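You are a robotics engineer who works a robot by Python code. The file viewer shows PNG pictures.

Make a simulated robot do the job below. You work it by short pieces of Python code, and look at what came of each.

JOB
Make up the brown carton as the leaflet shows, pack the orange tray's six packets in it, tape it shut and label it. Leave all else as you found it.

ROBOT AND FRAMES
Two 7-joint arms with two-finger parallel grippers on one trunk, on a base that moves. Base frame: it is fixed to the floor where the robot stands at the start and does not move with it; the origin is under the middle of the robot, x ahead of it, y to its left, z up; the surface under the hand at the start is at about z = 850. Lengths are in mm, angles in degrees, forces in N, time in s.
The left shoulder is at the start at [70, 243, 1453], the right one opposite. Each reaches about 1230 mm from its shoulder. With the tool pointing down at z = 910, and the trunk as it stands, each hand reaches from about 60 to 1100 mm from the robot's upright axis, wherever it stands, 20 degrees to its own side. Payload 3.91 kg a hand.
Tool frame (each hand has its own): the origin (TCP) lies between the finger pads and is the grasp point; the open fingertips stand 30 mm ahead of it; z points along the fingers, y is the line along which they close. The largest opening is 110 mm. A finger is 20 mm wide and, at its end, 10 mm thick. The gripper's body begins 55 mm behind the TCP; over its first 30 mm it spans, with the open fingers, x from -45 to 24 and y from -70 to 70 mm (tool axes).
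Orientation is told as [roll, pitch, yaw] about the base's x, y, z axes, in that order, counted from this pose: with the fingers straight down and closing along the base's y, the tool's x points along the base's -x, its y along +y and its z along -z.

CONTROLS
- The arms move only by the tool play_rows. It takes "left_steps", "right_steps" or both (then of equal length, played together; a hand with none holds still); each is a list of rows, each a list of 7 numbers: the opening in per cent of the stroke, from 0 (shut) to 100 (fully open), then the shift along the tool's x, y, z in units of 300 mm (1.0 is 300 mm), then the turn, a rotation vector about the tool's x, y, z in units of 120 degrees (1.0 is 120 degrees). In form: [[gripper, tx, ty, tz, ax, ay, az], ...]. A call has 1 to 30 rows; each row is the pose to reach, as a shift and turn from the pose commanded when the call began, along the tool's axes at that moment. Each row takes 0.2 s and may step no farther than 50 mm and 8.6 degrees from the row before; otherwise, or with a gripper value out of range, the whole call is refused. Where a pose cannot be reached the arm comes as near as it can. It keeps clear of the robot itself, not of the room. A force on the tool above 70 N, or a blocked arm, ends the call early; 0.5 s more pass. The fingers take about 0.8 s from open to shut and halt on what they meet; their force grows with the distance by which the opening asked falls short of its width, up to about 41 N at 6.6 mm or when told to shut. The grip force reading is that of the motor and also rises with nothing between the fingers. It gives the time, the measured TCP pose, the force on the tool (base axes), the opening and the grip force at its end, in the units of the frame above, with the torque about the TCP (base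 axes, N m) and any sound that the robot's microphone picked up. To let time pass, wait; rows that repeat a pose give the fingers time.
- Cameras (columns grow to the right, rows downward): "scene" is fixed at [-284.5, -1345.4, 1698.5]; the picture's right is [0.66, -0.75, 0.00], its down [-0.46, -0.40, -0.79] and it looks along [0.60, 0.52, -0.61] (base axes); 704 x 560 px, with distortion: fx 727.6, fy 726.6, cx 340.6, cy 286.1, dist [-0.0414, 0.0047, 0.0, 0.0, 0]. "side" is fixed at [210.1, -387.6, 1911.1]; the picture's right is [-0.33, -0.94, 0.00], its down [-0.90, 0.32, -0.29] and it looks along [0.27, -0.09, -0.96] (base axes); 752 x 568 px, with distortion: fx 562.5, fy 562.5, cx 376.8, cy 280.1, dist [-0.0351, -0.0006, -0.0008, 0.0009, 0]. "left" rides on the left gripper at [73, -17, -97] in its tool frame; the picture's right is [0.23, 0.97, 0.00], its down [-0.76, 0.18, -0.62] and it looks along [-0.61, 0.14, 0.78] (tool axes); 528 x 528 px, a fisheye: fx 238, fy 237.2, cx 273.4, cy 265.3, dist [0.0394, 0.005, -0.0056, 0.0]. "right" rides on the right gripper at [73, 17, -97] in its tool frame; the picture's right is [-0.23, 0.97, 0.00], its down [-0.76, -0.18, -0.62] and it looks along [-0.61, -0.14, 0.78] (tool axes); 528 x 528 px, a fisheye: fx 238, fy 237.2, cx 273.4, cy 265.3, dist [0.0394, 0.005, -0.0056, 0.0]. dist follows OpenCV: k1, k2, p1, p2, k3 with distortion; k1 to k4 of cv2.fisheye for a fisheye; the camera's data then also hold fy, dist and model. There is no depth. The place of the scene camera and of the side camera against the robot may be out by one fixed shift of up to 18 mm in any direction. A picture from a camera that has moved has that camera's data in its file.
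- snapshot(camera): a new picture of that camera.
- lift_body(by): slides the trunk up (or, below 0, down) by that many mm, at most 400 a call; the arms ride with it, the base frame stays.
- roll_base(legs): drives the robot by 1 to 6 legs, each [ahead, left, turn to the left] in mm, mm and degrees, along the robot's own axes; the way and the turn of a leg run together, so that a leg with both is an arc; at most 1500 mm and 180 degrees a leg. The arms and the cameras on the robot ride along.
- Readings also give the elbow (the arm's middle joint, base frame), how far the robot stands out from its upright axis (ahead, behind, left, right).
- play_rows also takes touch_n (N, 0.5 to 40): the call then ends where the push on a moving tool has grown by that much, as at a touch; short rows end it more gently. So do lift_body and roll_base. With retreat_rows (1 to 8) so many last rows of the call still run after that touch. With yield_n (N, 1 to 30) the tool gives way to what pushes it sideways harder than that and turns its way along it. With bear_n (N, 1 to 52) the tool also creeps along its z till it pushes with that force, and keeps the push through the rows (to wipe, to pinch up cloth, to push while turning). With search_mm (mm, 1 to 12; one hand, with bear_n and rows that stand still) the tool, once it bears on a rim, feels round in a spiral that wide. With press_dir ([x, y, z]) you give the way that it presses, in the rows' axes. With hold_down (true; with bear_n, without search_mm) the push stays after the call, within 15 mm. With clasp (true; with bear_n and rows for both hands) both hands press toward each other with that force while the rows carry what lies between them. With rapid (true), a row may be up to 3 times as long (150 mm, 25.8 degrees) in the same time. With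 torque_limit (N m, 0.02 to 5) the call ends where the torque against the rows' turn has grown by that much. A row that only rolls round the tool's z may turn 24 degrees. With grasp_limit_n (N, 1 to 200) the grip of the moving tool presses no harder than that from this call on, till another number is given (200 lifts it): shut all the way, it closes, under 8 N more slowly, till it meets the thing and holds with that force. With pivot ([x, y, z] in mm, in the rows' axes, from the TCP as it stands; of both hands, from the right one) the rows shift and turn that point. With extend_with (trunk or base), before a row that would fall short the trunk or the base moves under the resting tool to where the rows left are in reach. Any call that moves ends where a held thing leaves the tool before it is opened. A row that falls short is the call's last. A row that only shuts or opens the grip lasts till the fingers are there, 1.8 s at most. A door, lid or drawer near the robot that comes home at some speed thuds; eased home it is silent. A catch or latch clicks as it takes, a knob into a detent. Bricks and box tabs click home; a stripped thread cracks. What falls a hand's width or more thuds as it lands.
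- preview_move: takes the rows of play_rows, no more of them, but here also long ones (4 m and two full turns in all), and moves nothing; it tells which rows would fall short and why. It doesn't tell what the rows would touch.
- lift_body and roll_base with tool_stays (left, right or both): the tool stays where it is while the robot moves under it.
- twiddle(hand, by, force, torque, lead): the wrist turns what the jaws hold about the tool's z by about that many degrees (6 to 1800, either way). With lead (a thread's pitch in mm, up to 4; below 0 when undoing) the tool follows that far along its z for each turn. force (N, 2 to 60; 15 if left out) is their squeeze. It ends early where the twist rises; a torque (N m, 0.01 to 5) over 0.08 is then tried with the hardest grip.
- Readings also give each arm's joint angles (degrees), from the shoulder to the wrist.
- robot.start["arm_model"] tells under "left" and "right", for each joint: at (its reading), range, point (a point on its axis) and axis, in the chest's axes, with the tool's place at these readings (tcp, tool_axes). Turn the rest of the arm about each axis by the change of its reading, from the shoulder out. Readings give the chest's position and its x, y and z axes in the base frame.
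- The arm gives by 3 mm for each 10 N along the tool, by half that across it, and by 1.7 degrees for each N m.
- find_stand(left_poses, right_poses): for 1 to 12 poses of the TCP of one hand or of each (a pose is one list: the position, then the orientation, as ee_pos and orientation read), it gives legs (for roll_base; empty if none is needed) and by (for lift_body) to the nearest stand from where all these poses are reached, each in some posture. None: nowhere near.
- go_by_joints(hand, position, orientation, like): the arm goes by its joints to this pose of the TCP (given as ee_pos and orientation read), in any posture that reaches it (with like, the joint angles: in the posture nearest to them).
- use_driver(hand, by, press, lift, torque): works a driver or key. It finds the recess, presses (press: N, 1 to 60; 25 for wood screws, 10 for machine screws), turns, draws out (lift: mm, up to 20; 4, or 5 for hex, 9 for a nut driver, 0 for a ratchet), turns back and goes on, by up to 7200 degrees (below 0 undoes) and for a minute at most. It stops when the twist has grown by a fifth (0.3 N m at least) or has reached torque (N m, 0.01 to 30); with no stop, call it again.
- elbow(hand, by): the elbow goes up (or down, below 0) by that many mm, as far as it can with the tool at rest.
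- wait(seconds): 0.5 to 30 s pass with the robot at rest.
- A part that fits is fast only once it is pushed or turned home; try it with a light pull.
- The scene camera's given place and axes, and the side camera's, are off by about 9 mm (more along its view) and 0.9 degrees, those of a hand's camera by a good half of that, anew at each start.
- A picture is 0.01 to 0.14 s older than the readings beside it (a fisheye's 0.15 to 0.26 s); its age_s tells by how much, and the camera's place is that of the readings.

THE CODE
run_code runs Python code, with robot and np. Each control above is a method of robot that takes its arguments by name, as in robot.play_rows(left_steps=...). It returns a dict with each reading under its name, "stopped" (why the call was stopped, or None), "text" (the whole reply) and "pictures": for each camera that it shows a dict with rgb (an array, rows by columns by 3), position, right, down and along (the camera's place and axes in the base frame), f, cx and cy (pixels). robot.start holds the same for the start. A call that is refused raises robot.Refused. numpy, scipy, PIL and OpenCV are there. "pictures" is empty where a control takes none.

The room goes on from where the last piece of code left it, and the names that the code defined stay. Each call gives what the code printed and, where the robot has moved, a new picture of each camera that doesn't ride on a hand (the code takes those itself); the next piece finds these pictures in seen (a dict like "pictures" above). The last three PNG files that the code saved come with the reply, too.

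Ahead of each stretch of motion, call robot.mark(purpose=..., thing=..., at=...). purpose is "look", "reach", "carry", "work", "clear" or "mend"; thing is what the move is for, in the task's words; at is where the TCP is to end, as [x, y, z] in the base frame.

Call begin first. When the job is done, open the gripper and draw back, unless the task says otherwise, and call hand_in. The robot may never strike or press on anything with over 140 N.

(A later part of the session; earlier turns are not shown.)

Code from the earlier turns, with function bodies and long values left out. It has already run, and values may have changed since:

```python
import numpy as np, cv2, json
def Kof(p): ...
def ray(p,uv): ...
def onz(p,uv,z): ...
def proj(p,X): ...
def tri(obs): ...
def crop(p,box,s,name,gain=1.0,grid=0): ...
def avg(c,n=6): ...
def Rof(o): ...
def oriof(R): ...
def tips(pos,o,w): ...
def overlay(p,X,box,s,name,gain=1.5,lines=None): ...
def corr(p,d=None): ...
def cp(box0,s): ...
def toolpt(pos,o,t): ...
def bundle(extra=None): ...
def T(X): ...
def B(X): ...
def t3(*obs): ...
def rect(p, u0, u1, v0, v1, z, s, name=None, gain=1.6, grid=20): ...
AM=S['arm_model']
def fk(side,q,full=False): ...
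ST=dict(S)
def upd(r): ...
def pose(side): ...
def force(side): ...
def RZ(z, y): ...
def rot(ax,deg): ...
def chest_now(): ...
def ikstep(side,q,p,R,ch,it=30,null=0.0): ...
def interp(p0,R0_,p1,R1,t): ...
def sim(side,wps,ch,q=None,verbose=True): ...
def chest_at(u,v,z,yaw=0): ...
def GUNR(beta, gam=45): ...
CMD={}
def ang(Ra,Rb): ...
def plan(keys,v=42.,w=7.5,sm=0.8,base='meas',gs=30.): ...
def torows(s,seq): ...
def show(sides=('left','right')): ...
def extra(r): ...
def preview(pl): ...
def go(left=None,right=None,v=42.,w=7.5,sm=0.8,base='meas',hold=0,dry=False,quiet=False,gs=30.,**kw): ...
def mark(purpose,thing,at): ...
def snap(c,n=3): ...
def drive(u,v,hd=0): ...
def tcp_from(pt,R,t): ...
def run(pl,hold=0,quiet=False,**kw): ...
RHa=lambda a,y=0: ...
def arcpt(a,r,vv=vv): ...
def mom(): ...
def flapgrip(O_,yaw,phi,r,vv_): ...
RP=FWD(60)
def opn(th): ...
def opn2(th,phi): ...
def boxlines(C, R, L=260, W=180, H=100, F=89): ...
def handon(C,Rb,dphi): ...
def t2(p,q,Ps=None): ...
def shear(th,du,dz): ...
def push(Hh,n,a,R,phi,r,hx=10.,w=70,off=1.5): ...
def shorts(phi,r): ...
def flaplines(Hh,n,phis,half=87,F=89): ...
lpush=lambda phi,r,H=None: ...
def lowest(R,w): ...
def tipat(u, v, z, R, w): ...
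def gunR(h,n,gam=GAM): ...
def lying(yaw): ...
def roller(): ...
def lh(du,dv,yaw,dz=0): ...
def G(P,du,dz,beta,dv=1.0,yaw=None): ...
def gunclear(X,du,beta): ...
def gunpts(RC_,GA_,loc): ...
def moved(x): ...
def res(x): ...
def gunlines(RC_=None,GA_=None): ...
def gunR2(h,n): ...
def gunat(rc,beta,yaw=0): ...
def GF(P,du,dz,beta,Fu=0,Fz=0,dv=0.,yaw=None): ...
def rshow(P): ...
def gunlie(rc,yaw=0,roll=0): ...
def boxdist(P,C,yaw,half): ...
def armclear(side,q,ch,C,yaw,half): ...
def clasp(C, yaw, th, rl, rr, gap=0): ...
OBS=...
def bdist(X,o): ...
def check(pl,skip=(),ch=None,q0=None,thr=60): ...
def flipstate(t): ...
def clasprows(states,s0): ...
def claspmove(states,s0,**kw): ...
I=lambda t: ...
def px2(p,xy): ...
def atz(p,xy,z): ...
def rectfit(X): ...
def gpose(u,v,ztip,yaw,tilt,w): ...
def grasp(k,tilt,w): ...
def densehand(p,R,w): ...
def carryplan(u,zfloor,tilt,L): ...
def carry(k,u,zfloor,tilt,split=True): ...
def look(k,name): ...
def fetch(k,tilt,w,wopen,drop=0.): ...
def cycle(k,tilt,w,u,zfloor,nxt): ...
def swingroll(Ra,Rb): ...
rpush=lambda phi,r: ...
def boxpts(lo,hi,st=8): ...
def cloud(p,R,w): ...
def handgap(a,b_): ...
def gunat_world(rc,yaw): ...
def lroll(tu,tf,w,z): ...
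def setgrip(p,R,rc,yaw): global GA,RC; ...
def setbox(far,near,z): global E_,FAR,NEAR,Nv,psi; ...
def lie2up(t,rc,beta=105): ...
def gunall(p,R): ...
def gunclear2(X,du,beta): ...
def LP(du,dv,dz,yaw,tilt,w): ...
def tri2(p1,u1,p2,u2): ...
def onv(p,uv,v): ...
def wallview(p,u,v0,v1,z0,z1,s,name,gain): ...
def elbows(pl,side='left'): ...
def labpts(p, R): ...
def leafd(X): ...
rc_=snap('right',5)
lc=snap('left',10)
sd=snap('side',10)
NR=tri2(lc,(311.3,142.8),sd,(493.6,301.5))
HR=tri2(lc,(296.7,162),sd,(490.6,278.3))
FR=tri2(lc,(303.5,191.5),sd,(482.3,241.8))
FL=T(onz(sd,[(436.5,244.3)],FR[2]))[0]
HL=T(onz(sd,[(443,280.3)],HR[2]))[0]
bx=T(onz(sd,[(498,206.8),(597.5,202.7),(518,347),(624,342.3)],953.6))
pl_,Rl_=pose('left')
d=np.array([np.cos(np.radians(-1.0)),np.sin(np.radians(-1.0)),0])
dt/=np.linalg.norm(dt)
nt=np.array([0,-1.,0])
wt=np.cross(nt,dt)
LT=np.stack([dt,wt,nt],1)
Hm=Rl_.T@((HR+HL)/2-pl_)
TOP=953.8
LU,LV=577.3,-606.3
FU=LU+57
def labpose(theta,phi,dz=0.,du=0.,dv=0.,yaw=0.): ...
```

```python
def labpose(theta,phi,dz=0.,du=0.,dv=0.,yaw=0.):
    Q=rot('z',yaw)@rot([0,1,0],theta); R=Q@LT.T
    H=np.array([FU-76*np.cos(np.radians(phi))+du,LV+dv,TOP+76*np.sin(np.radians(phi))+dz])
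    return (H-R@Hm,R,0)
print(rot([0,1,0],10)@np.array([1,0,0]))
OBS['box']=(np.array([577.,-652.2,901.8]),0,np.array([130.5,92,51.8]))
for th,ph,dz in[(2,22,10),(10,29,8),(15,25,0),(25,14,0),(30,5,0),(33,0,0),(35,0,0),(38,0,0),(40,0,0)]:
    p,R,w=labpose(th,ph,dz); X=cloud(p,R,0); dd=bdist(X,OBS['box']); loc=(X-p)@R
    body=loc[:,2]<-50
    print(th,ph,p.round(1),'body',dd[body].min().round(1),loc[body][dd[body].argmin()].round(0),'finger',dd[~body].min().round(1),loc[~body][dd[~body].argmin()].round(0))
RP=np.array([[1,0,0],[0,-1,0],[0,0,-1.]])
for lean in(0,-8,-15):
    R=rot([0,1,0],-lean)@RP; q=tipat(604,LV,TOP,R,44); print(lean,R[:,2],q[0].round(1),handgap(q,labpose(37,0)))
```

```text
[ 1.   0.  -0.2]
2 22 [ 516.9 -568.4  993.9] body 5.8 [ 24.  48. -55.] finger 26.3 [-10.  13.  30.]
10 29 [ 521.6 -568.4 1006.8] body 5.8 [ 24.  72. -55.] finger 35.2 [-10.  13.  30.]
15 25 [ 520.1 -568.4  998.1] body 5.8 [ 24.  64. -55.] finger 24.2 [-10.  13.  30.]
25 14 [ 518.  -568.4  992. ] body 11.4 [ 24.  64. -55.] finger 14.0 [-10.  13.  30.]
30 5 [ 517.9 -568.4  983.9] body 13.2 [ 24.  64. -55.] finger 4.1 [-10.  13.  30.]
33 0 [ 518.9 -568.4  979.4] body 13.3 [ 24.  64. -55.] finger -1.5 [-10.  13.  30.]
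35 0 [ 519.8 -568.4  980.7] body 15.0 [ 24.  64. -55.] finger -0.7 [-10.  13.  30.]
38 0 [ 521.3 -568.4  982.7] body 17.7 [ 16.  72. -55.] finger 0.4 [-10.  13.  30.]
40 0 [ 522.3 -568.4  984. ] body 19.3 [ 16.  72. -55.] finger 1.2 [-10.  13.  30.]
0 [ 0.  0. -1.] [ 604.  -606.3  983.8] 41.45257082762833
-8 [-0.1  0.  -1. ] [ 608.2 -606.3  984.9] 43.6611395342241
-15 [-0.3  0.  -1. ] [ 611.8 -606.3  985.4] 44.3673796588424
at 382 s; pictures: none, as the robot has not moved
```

```python
pr_,Rr_=pose('right')
IR=swingroll(Rr_,RP)
a=labpose(8,40,0,dv=60); 
kl=[a,labpose(14,38,0,dv=12),labpose(18,32,0,dv=2),labpose(23,22,0,dv=1.5),labpose(28,11,0,dv=.5),labpose(32,4,0.5),labpose(33,0,1.5)]
HOV=np.array([612,LV,1030.])
kr=[(pr_+[4,0,6],IR(.35),20),(pr_+[0,0,6],IR(.62),32),(pr_+[-6,0,2],IR(.8),40),(pr_+[-14,0,-8],IR(.93),42),(HOV+[6,0,10],RP,42),(HOV+[2,0,3],RP,42),(HOV,RP,42)]
CMD['right']=pose('right')
pl=plan({'left':kl,'right':kr},v=[26,20,12,9,7,6,4],w=7.5,base='cmd',sm=.7)
o=check(pl); print(preview(pl)['text'])
for (p,R,w),(p2,R2,w2) in zip(pl['left'],pl['right']):
    H=p+R@Hm; print(p.round(1),'hinge',H.round(1),round(bdist(cloud(p,R,0),OBS['box']).min(),1),p2.round(0),round(handgap((p,R,0),(p2,R2,w2))))
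```

```text
left rows 18 ikerr 8 q [  52    9 -100   98  164   51   11] elbow [ 383.   37. 1159.] {'box/hand': (2, 17)}
right rows 18 ikerr 0 q [  61   59  -82  105   71  -77 -131] elbow [ 270. -949. 1347.] {'box/hand': (46, 17)}
arm-arm 59 17
preview 18 rows: left hand would fall short: row 17, 18 (row 17: joint 5 at its end (1 is at the shoulder); short by 6.0 mm and 3.0 degrees; another posture of the arm reaches the last pose; with extend_with the robot looks for a place from which the rows are in reach)
left hand would fall short: row 17, 18 (row 17: joint 5 at its end (1 is at the shoulder); short by 6.0 mm and 3.0 degrees; another posture of the arm reaches the last pose; with extend_with the robot looks for a place from which the rows are in reach)
[ 501.6 -434.3 1052.5] hinge [ 547.9 -472.9 1049.7] 130.9 [ 642. -610. 1059.] 148
[ 506.7 -447.7 1044.7] hinge [ 553.  -486.2 1041.1] 115.5 [ 643. -610. 1060.] 142
[ 513.5 -465.8 1034.1] hinge [ 559.9 -504.1 1029.7] 94.8 [ 644. -610. 1061.] 132
[ 520.4 -484.1 1023.4] hinge [ 566.9 -522.3 1018. ] 74.1 [ 645. -610. 1062.] 126
[ 526.5 -502.  1014.1] hinge [ 572.9 -540.  1007.8] 55.4 [ 646. -610. 1064.] 114
[ 529.1 -518.1 1010.3] hinge [ 575.5 -556.  1002.7] 44.0 [ 645. -610. 1064.] 103
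[ 529.2 -532.9 1010.6] hinge [ 575.3 -570.7 1001.6] 40.6 [ 644. -610. 1064.] 95
[ 528.9 -546.9 1011.3] hinge [ 574.7 -584.8 1000.8] 27.3 [ 643. -610. 1064.] 88
[ 528.1 -557.1 1011.1] hinge [ 573.5 -595.   999.2] 17.3 [ 641. -610. 1063.] 84
[ 526.5 -562.6 1009.7] hinge [ 571.5 -600.5  996.4] 12.2 [ 638. -610. 1062.] 81
[ 524.4 -565.7 1007. ] hinge [ 568.9 -603.6  991.9] 9.4 [ 635. -610. 1058.] 77
[ 521.9 -566.8 1002.7] hinge [ 565.6 -604.7  985.3] 9.8 [ 630. -610. 1053.] 73
[ 520.1 -567.2  997.9] hinge [ 562.9 -605.1  978.5] 11.9 [ 625. -609. 1048.] 68
[ 519.  -567.6  993.2] hinge [ 560.9 -605.5  972.2] 13.7 [ 621. -608. 1043.] 64
[ 518.5 -568.   988.8] hinge [ 559.5 -605.9  965.9] 9.3 [ 617. -607. 1038.] 61
[ 518.6 -568.3  984.7] hinge [ 558.7 -606.2  960.2] 4.3 [ 614. -606. 1034.] 58
[ 518.9 -568.4  981.8] hinge [ 558.4 -606.3  956.4] 1.0 [ 613. -606. 1031.] 57
[ 518.9 -568.4  980.9] hinge [ 558.3 -606.3  955.3] 0.0 [ 612. -606. 1030.] 56
at 382 s; pictures: scene, side
```

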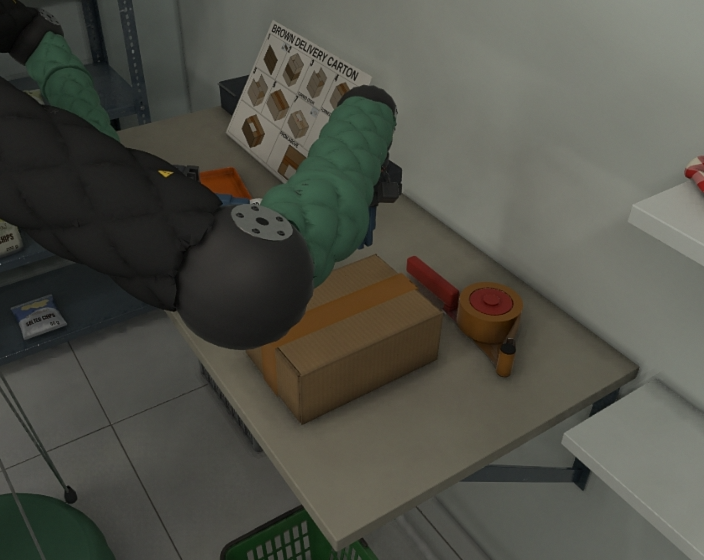

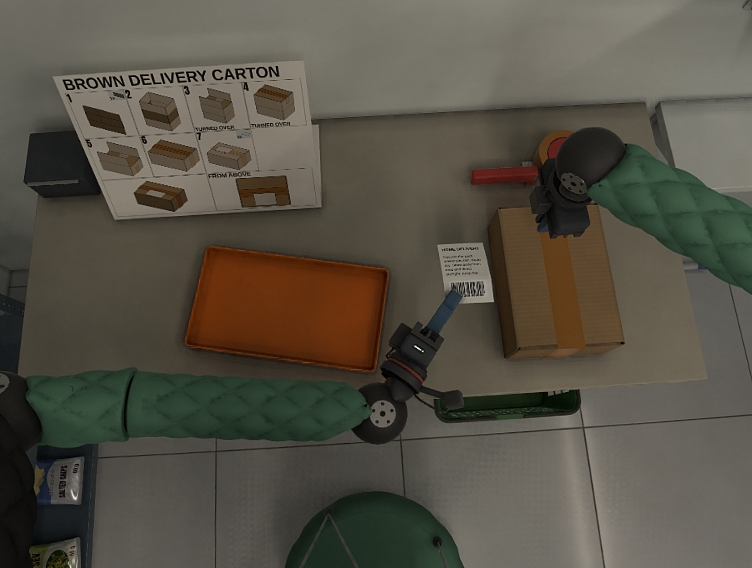

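```python
print(np.array(AM['left']['range']))
ch=chest_now(); q0=np.array(ST['left_joint angles'])
def nullmove(side,q,p,R,dz):
    q=q.copy(); q,e,er,pts=ikstep(side,q,p,R,ch,12,0); z0=pts[3][2]
    for it in range(400):
        P_,RR,pp,axs=fk(side,q,True); J=np.r_[np.cross(axs,P_-pp).T/300,axs.T]; n=np.linalg.svd(J)[2][-1]
        best=None
        for s in(1,-1):
            q2,e,er,pts=ikstep(side,q+s*n*1.0,p,R,ch,6,0); d=abs(pts[3][2]-z0-dz)
            if best is None or d<best[0]: best=(d,q2,pts)
        q=best[1]
        if best[0]<3: break
    return q,best[2]
for dz in(-60,0,60,100,150,200):
    q,pts=nullmove('left',q0,pl_,Rl_,dz); s=f"{dz} q{q.round(0)} el{pts[3].round(0)}"
    we=0
    for p,R,w in pl['left']:
        q,e,er,pts=ikstep('left',q,p,R,ch,12,0); we=max(we,e)
    print(s,'->',q.round(0),pts[3].round(0),round(we,1))
```

```text
[[ -66.  170.]
 [ -23.  147.]
 [-147.  147.]
 [   2.  144.]
 [-164.  164.]
 [-115.  115.]
 [-172.  172.]]
-60 q[ 44.  25. -93. 112. 133.  49.   3.] el[ 301.  179. 1126.] -> [ 46.  10. -92.  98. 164.  49.   2.] [ 345.   41. 1117.] 8.5
0 q[  54.   24. -104.  112.  134.   56.   12.] el[ 360.  170. 1185.] -> [  52.    9. -100.   98.  164.   51.   11.] [ 383.   37. 1159.] 8.5
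60 q[  63.   21. -114.  112.  135.   63.   19.] el[ 407.  149. 1242.] -> [  58.    8. -106.   98.  164.   52.   18.] [ 413.   27. 1199.] 9.1
100 q[  69.   18. -121.  112.  137.   68.   25.] el[ 437.  125. 1284.] -> [  62.    7. -110.   98.  164.   53.   23.] [ 430.   18. 1226.] 9.8
150 q[  75.   14. -128.  112.  140.   73.   31.] el[ 465.   90. 1334.] -> [  65.    5. -114.   98.  164.   54.   28.] [ 446.    6. 1253.] 10.8
200 q[  81.    8. -135.  112.  143.   78.   38.] el[ 486.   45. 1383.] -> [  68.    4. -117.   98.  164.   55.   32.] [ 456.   -4. 1273.] 11.8
at 382 s; pictures: none, as the robot has not moved
```

```python
kl=[labpose(8,40,0,dv=60),labpose(14,38,0,dv=12),labpose(18,32,0,dv=2.5),labpose(22,22,0,dv=2),labpose(25.5,11,0,dv=1),labpose(27.5,4,0.5),labpose(28,0,2)]
pl=plan({'left':kl,'right':kr},v=[26,20,12,9,7,6,4],w=7.5,base='cmd',sm=.7)
o=check(pl); print(preview(pl)['text'])
print([round(bdist(cloud(p,R,0),OBS['box']).min(),1) for p,R,w in pl['left']])
pe,Re,_=labpose(28,0,0)
pl2={'left':pl['left']+[(pe,Re,0),(pe-8*Re[:,2]+[0,0,1],Re,8),(pe-25*Re[:,2]+[0,0,2],Re,10),(pe-50*Re[:,2]+[0,0,2],Re,10)]}
o=check(pl2); print(preview(pl2)['text'])
```

```text
left rows 18 ikerr 0 q [  52    9 -101   97  161   52   12] elbow [ 379.   35. 1154.] {'box/hand': (1, 17)}
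right rows 18 ikerr 0 q [  61   59  -82  105   71  -77 -131] elbow [ 270. -949. 1347.] {'box/hand': (46, 17)}
arm-arm 60 17
preview 18 rows: every row is in reach
every row is in reach
[np.float64(130.9), np.float64(115.5), np.float64(94.8), np.float64(74.2), np.float64(55.4), np.float64(44.0), np.float64(40.6), np.float64(27.3), np.float64(17.4), np.float64(12.5), np.float64(9.6), np.float64(9.6), np.float64(11.5), np.float64(11.4), np.float64(8.1), np.float64(2.9), np.float64(-0.4), np.float64(-1.3)]
left rows 22 ikerr 0 q [  52   12 -101  104  160   56   11] elbow [ 373.   68. 1155.] {'box/hand': (0, 18)}
preview 22 rows: every row is in reach
every row is in reach
at 382 s; pictures: scene, side
```

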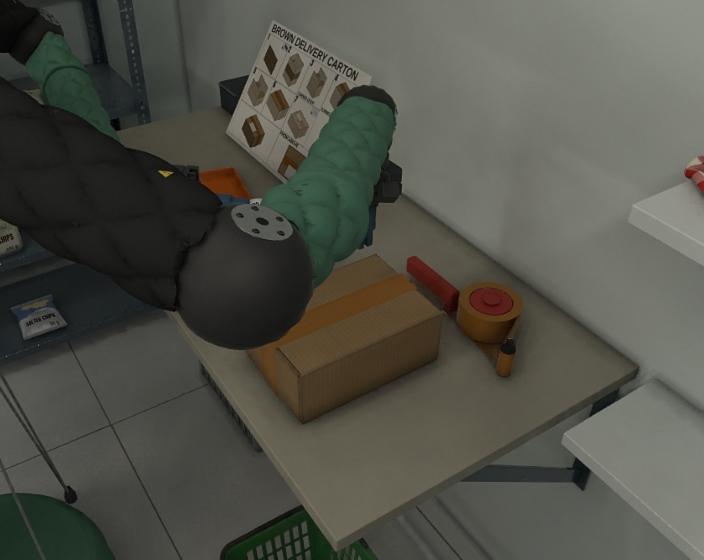

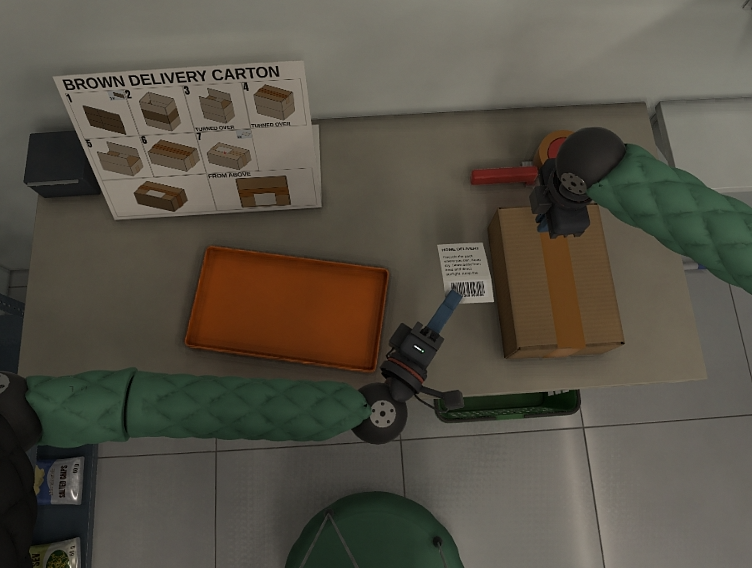

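```python
kl=[labpose(8,38,22,dv=60),labpose(13,36,12,dv=10),labpose(15,35,9,dv=2)]
kr=[(pr_+[6,0,6],IR(.5),24),(pr_+[6,1,4],IR(.88),38),(np.array([642,LV,1056.]),RP,42)]
pl=plan({'left':kl,'right':kr},v=[24,18,8],w=7.5,base='cmd',sm=.7)
o=check(pl)
print([round(bdist(cloud(p,R,0),OBS['box']).min(),1) for p,R,w in pl['left']])
mark('carry','label',kl[-1][0])
r=run(pl)
lc=snap('left',5); sd=snap('side',5); sc=snap('scene',5); rc_=snap('right',5)
crop(lc,(0,0,528,528),2,'a.png',1.4,20); crop(rc_,(0,0,528,528),2,'b.png',1.4,20); crop(sd,(440,180,660,400),4.5,'c.png',1.3,20)
```

```text
left rows 14 ikerr 0 q [  53    9 -101   98  149   55   12] elbow [ 383.   38. 1159.] {'box/hand': (14, 13)}
right rows 14 ikerr 0 q [  63   58  -81  102   73  -79 -133] elbow [ 285. -941. 1353.] {}
arm-arm 73 13
[np.float64(132.8), np.float64(123.4), np.float64(110.8), np.float64(98.5), np.float64(86.6), np.float64(75.5), np.float64(66.2), np.float64(56.0), np.float64(45.1), np.float64(34.4), np.float64(24.4), np.float64(17.2), np.float64(13.9), np.float64(13.1)]
  > left joints allow a turn about the tool's z of: [220.0, -230.0]
  > right joints allow a turn about the tool's z of: [310.0, -40.0]
  > stops so far: 1
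t 385.9 rows 14
 left  p[ 527.7 -566.1 1019.1] z[0.77, -0.6, -0.21] y[-0.26, 0.0, -0.97] F[0.3 0.2 0.3] M[0.02, 0.01, -0.03] w0.1 gf41.0 dcmd[1.  0.3 0.6] 0.2 q[  52   10 -101  100  148   56   11] el[ 381   43 1156]
 right p[ 641.1 -604.2 1055.8] z[0.0, 0.0, -1.0] y[-0.0, -1.0, -0.0] F[ 0.6  0.6 -0.1] M[-0.04, 0.03, -0.03] w41.7 gf0.1 dcmd[-0.9  2.1 -0.2] 0.3 q[  62   58  -81  104   72  -80 -131] el[ 279 -943 1352]
at 386 s; pictures: scene, side, a.png, b.png, c.png
```

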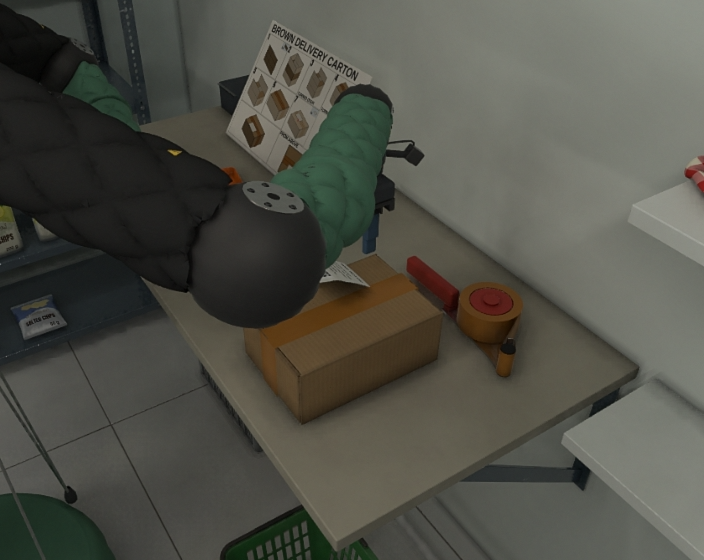

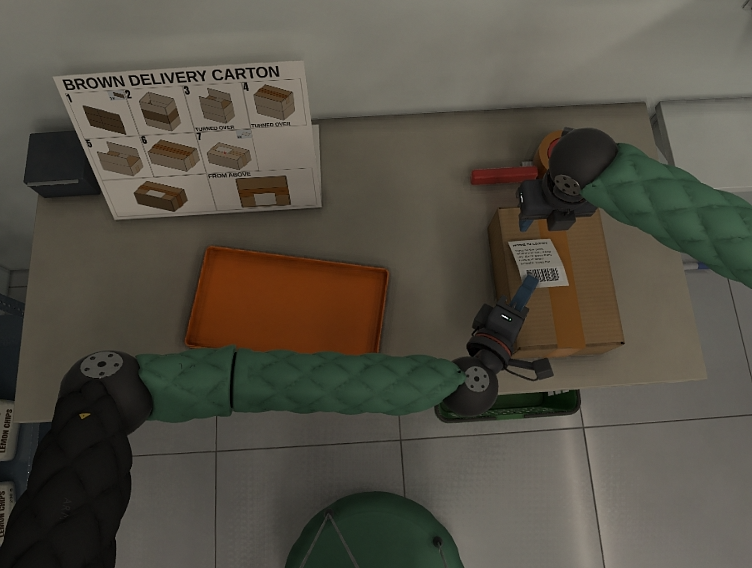

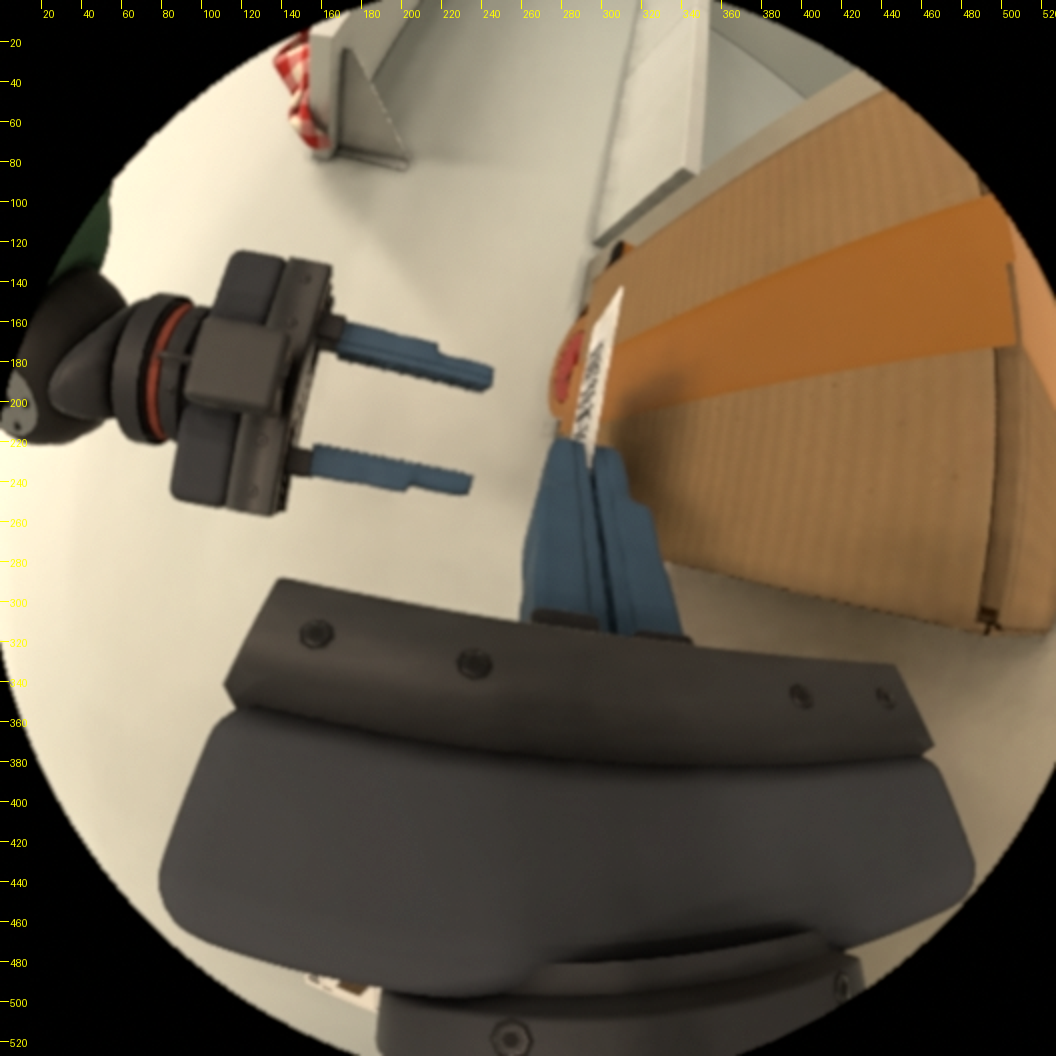

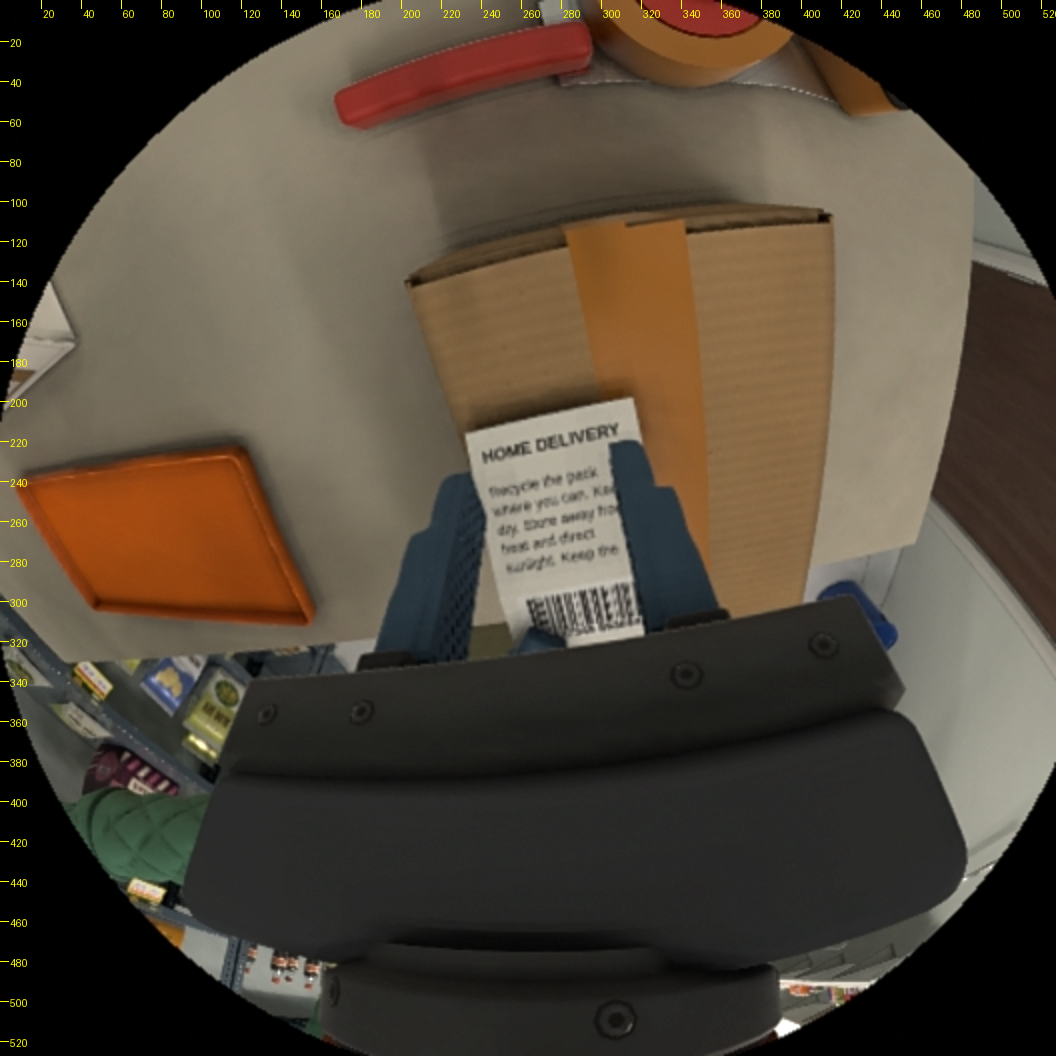

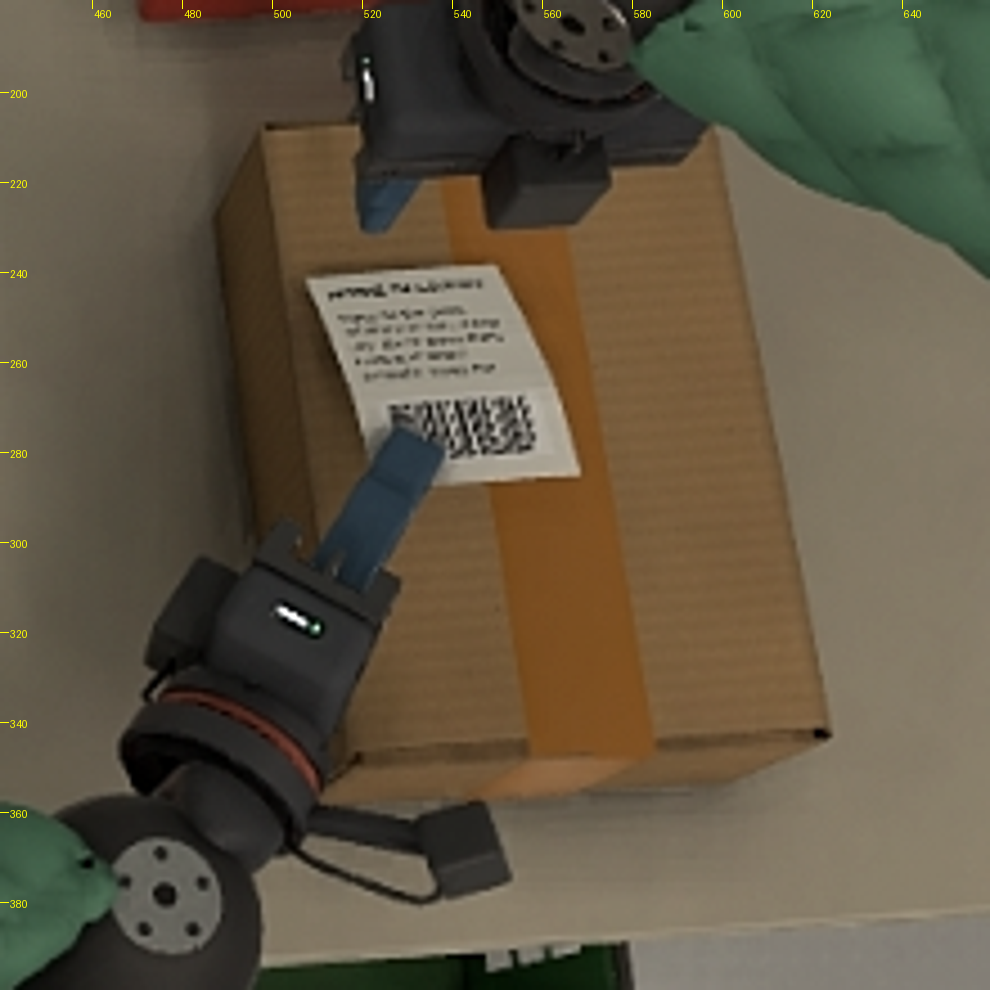

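```python
a_=tri2(rc_,(231.8,215.6),sd,(507.4,241.0)); b_=tri2(rc_,(316,197.8),sd,(550.3,238.2)); print(a_,b_,(a_+b_)/2,np.linalg.norm(a_-b_))
print('box far corners',tri2(rc_,(201.5,140),sd,(497.5,206.5)))
rect(rc_,520,730,-770,-540,953.8,4,'a.png',1.4)
rect(rc_,520,730,-770,-540,(a_[2]+b_[2])/2,4,'b.png',1.4)
```

```text
[ 637.6 -564.9  964.7] [ 637.6 -640.9  965. ] [ 637.6 -602.9  964.9] 76.0156358606475
box far corners [ 708.1 -558.4  955.8]
at 386 s; pictures: a.png, b.png
```

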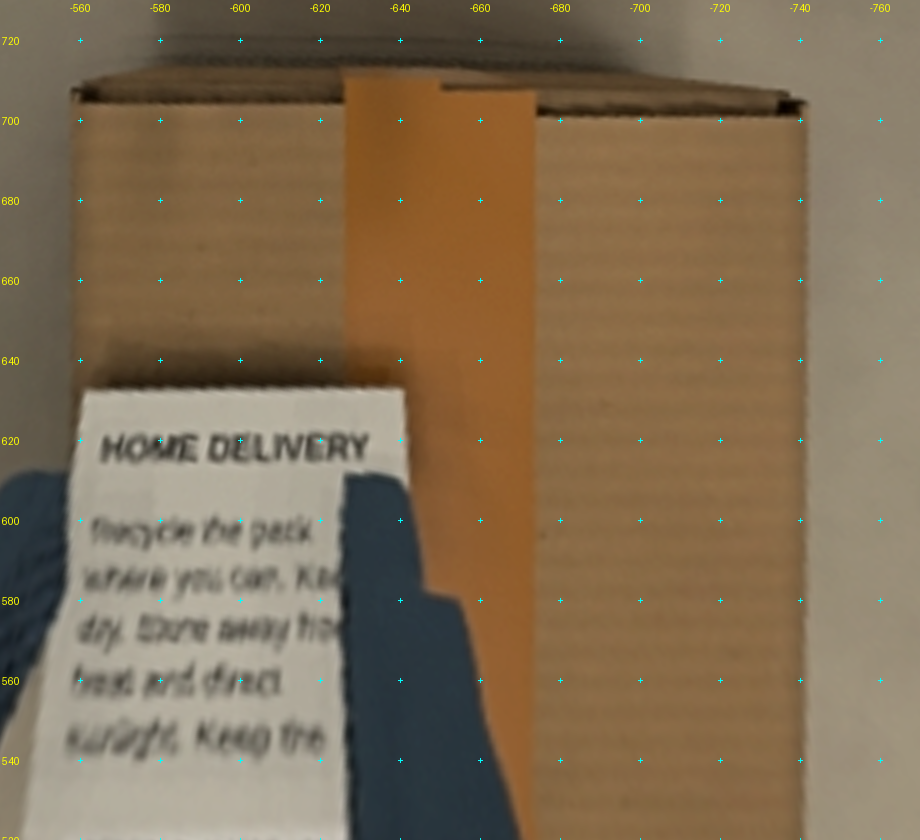

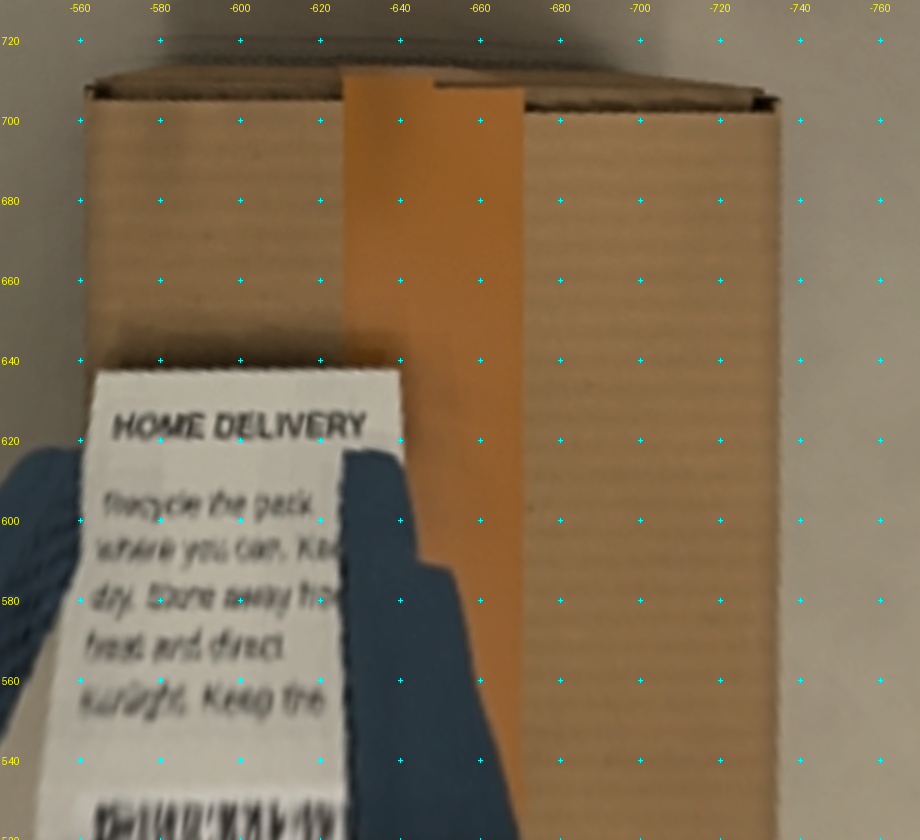

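```python
du=-2.5
kl=[labpose(18,33,1,du,.5),labpose(22,22,0,du,.5),labpose(25.5,11,0,du,.3),labpose(27.5,4,0.5,du),labpose(28,0,2,du)]
kr=[([636,LV,1048],RP,42),([624,LV,1034],RP,42),([612,LV,1018],RP,42),([605,LV,1006],RP,42),([602,LV,1000],RP,42)]
pl=plan({'left':kl,'right':kr},v=[9,10,10,7,4],w=7.5,base='cmd',sm=.7)
o=check(pl)
print([round(handgap(a,b)) for a,b in zip(pl['left'],pl['right'])])
mark('carry','label',kl[-1][0])
r=run(pl)
lc=snap('left',5); sd=snap('side',5); sc=snap('scene',5); rc_=snap('right',5)
crop(lc,(150,80,450,380),3.4,'a.png',1.4,20); crop(rc_,(110,60,450,400),3,'b.png',1.4,20); crop(sd,(440,180,660,400),4.5,'c.png',1.3,20)
```

```text
left rows 11 ikerr 0 q [  52    9 -101   97  160   52   12] elbow [ 375.   35. 1154.] {'box/hand': (1, 10)}
right rows 11 ikerr 0 q [  58   59  -83  104   69  -75 -131] elbow [ 265. -947. 1334.] {'box/hand': (16, 10)}
arm-arm 46 10
[72, 70, 67, 64, 60, 55, 52, 49, 47, 45, 45]
  > left joints allow a turn about the tool's z of: [210.0, -200.0]
  > right joints allow a turn about the tool's z of: [310.0, -40.0]
  > stops so far: 1
t 388.8 rows 11
 left  p[ 516.4 -569.1  977.9] z[0.71, -0.6, -0.37] y[-0.47, -0.0, -0.88] F[1.  0.2 0. ] M[-0.03, 0.0, -0.02] w0.1 gf40.4 dcmd[ 2.  -0.7  0.1] 0.2 q[  52   10 -101   99  160   53   12] el[ 379   36 1155]
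 right p[ 601.  -605.2  998.8] z[0.0, 0.0, -1.0] y[-0.0, -1.0, -0.0] F[ 0.1 -0.4 -0.3] M[-0.04, 0.01, 0.0] w41.7 gf0.1 dcmd[-1.   1.1 -1.2] 0.3 q[  59   60  -83  106   68  -75 -128] el[ 261 -952 1339]
at 389 s; pictures: scene, side, a.png, b.png, c.png
```

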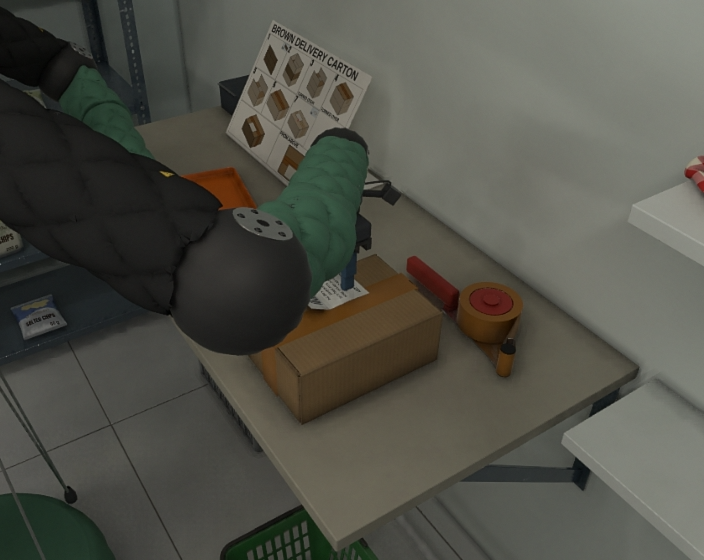

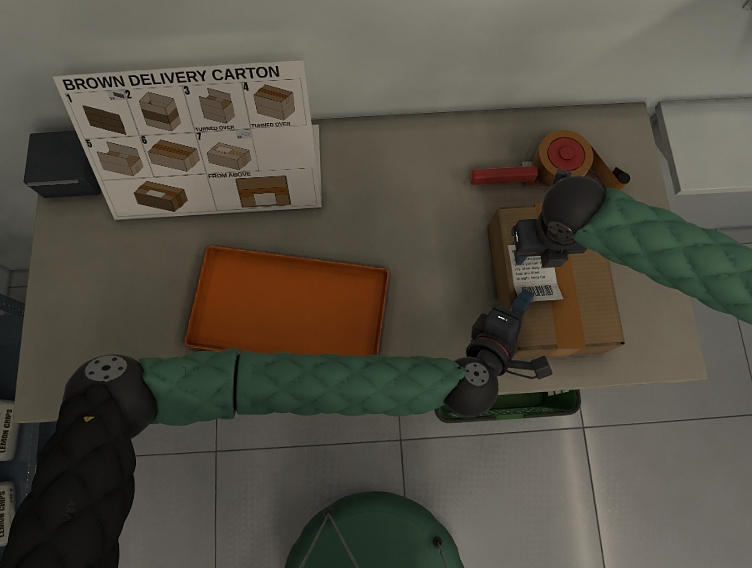

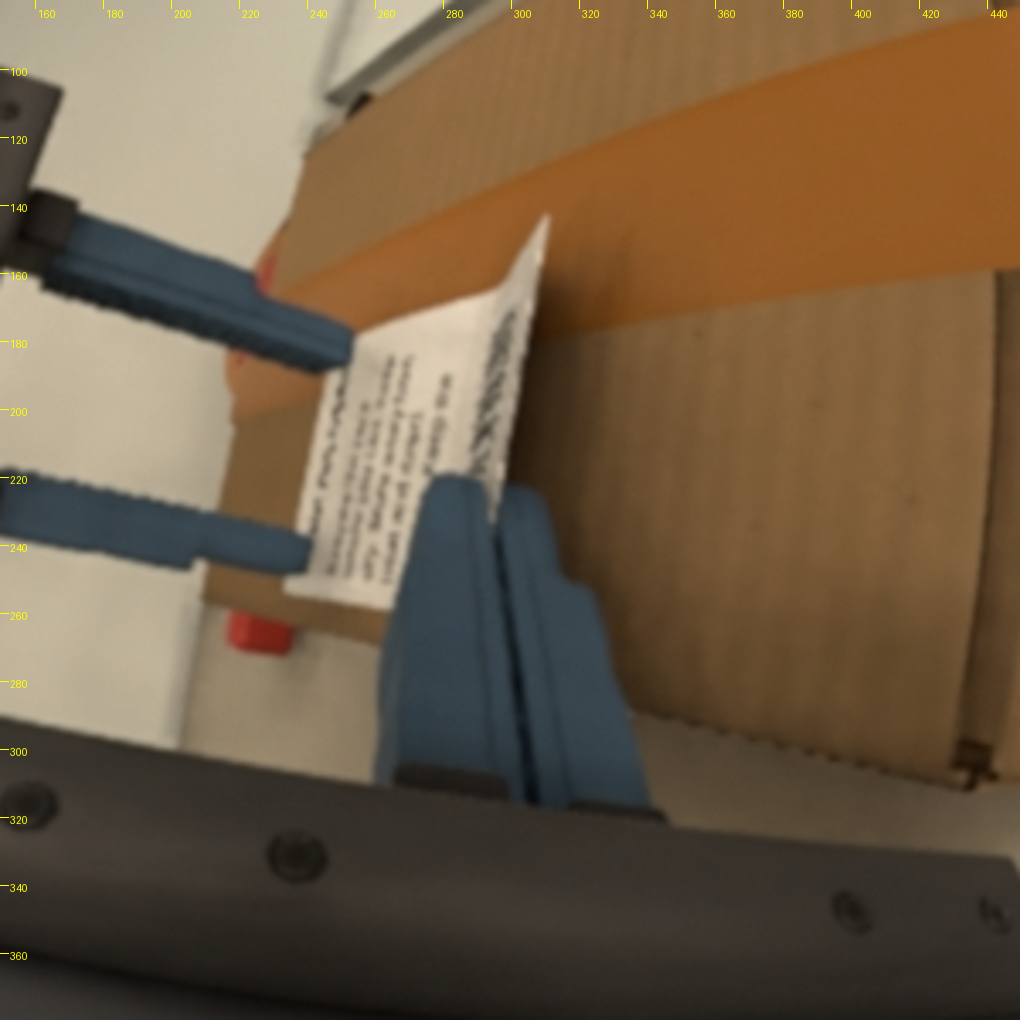

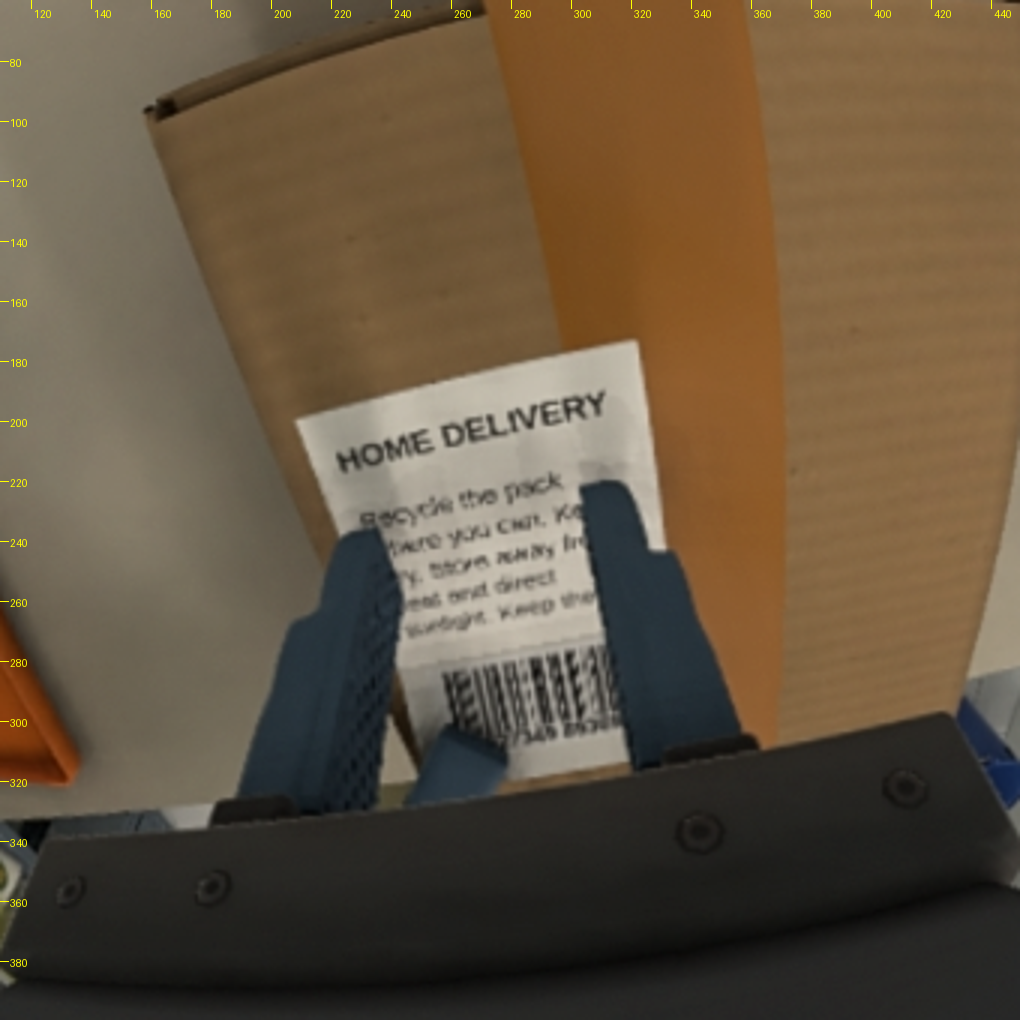

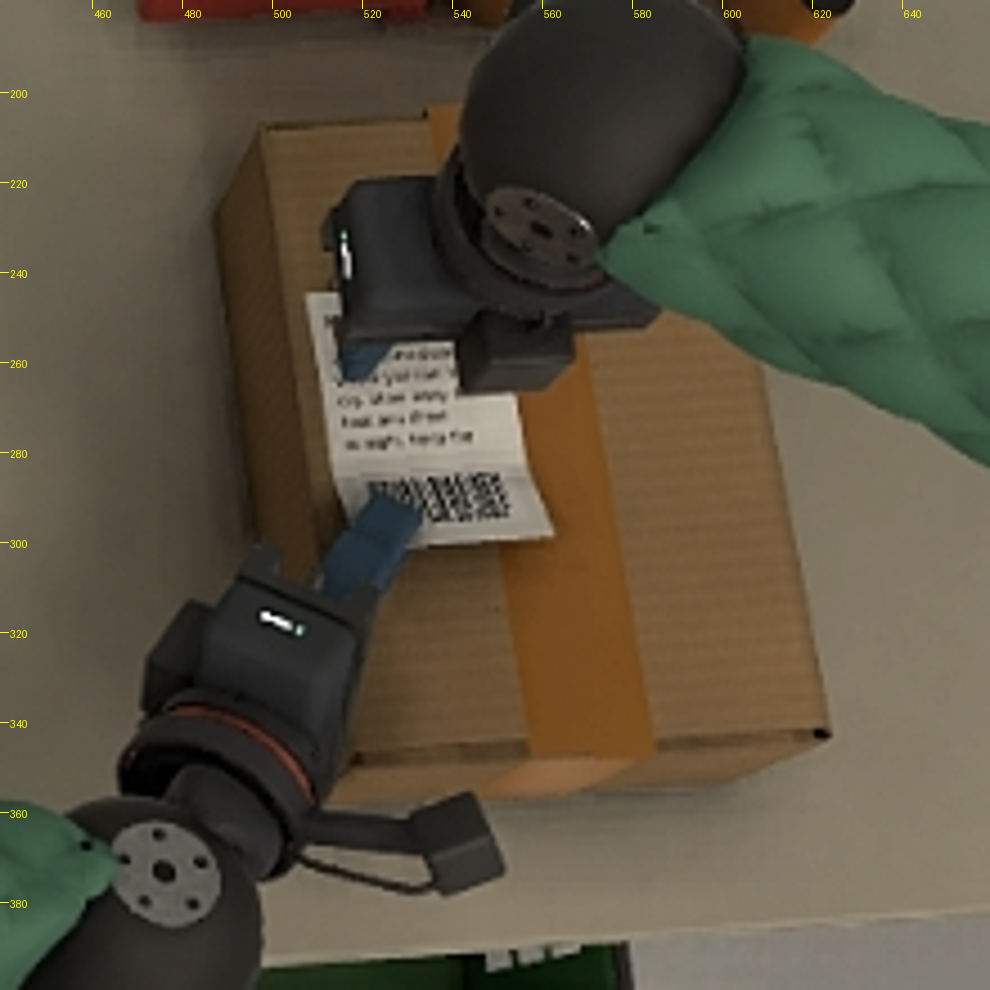

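```python
rect(rc_,500,730,-760,-540,953.8,4,'a.png',1.4,10)
print('hinge right',tri2(lc,(296.3,164.5),sd,(556.7,281.5)), 'far left',tri2(rc_,(207.8,199.2),sd,(507.3,244.5)),tri2(rc_,(207.8,199.2),lc,(233,253.5)))
```

```text
hinge right [ 560.8 -645.1  952.4] far left [ 633.9 -566.6  955.8] [ 633.7 -566.9  955.1]
at 389 s; pictures: a.png
```

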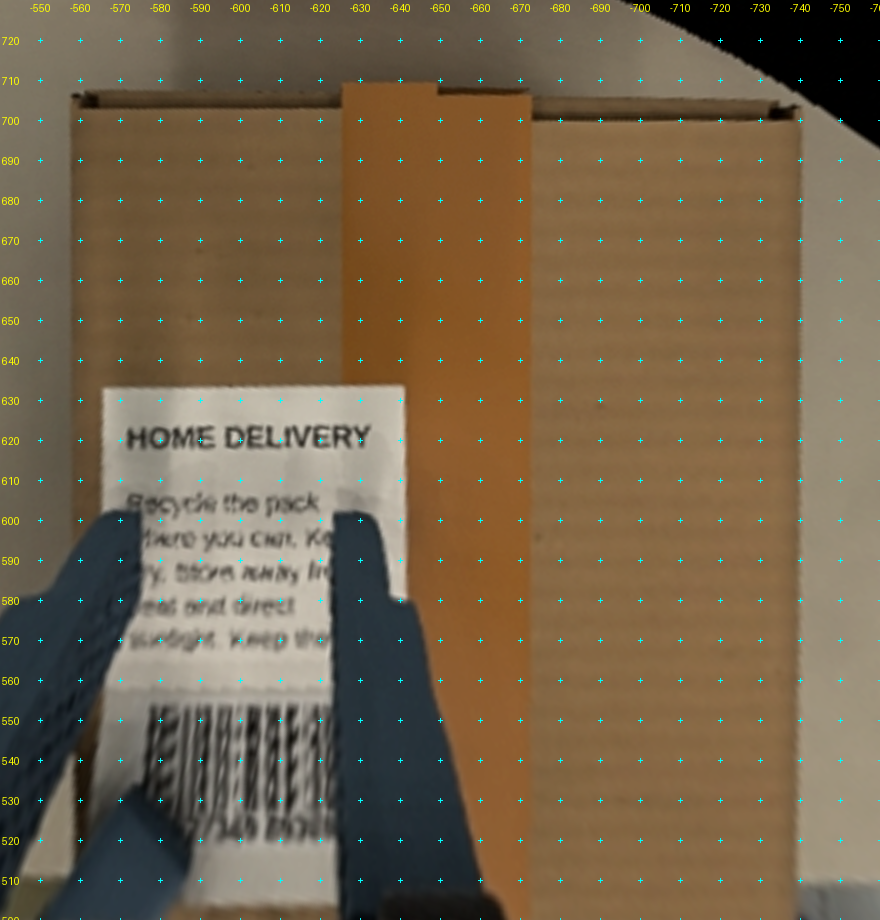

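```python
kl=[labpose(28,0,0.8,du),labpose(28,0,0.5,du)]
kr=[([600,LV,986],RP,42),([600,LV,976],RP,42)]
mark('work','press label on',[600,LV,982])
r=go(left=kl,right=kr,v=[5,2.5],sm=0,base='cmd',touch_n=11)
lc=snap('left',5); rc_=snap('right',5)
crop(lc,(150,80,450,380),3.4,'a.png',1.4,20); rect(rc_,500,730,-760,-540,953.8,4,'b.png',1.4,10)
```

```text
> left joints allow a turn about the tool's z of: [210.0, -210.0]
  > right joints allow a turn about the tool's z of: [310.0, -40.0]
  > stops so far: 1
  > stopped in row 7 (right hand): the force on the tool changed by as much as was asked; the commanded pose now lies on the row's line, as far along as the tool got
STOPPED: stopped in row 7 (right hand): the force on the tool changed by as much as was asked; the commanded pose now lies on the row's line, as far along as the tool got
t 390.6 rows 7
 left  p[ 515.6 -569.8  977.9] z[0.71, -0.6, -0.38] y[-0.47, -0.0, -0.88] F[-0.2  0.4  0.3] M[-0.03, 0.01, 0.0] w0.1 gf40.6 dcmd[-0.1  0.1  0.1] 0.0 q[  52   10 -101   99  160   53   12] el[ 377   39 1155]
 right p[ 599.5 -602.1  986.3] z[0.0, 0.0, -1.0] y[-0.0, -1.0, -0.0] F[-0.9  0.1  1.5] M[0.06, 0.06, 0.04] w41.7 gf0.0 dcmd[-0.1  0.   0.4] 0.0 q[  58   59  -83  106   68  -74 -129] el[ 264 -952 1331]
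at 391 s; pictures: scene, side, a.png, b.png
```

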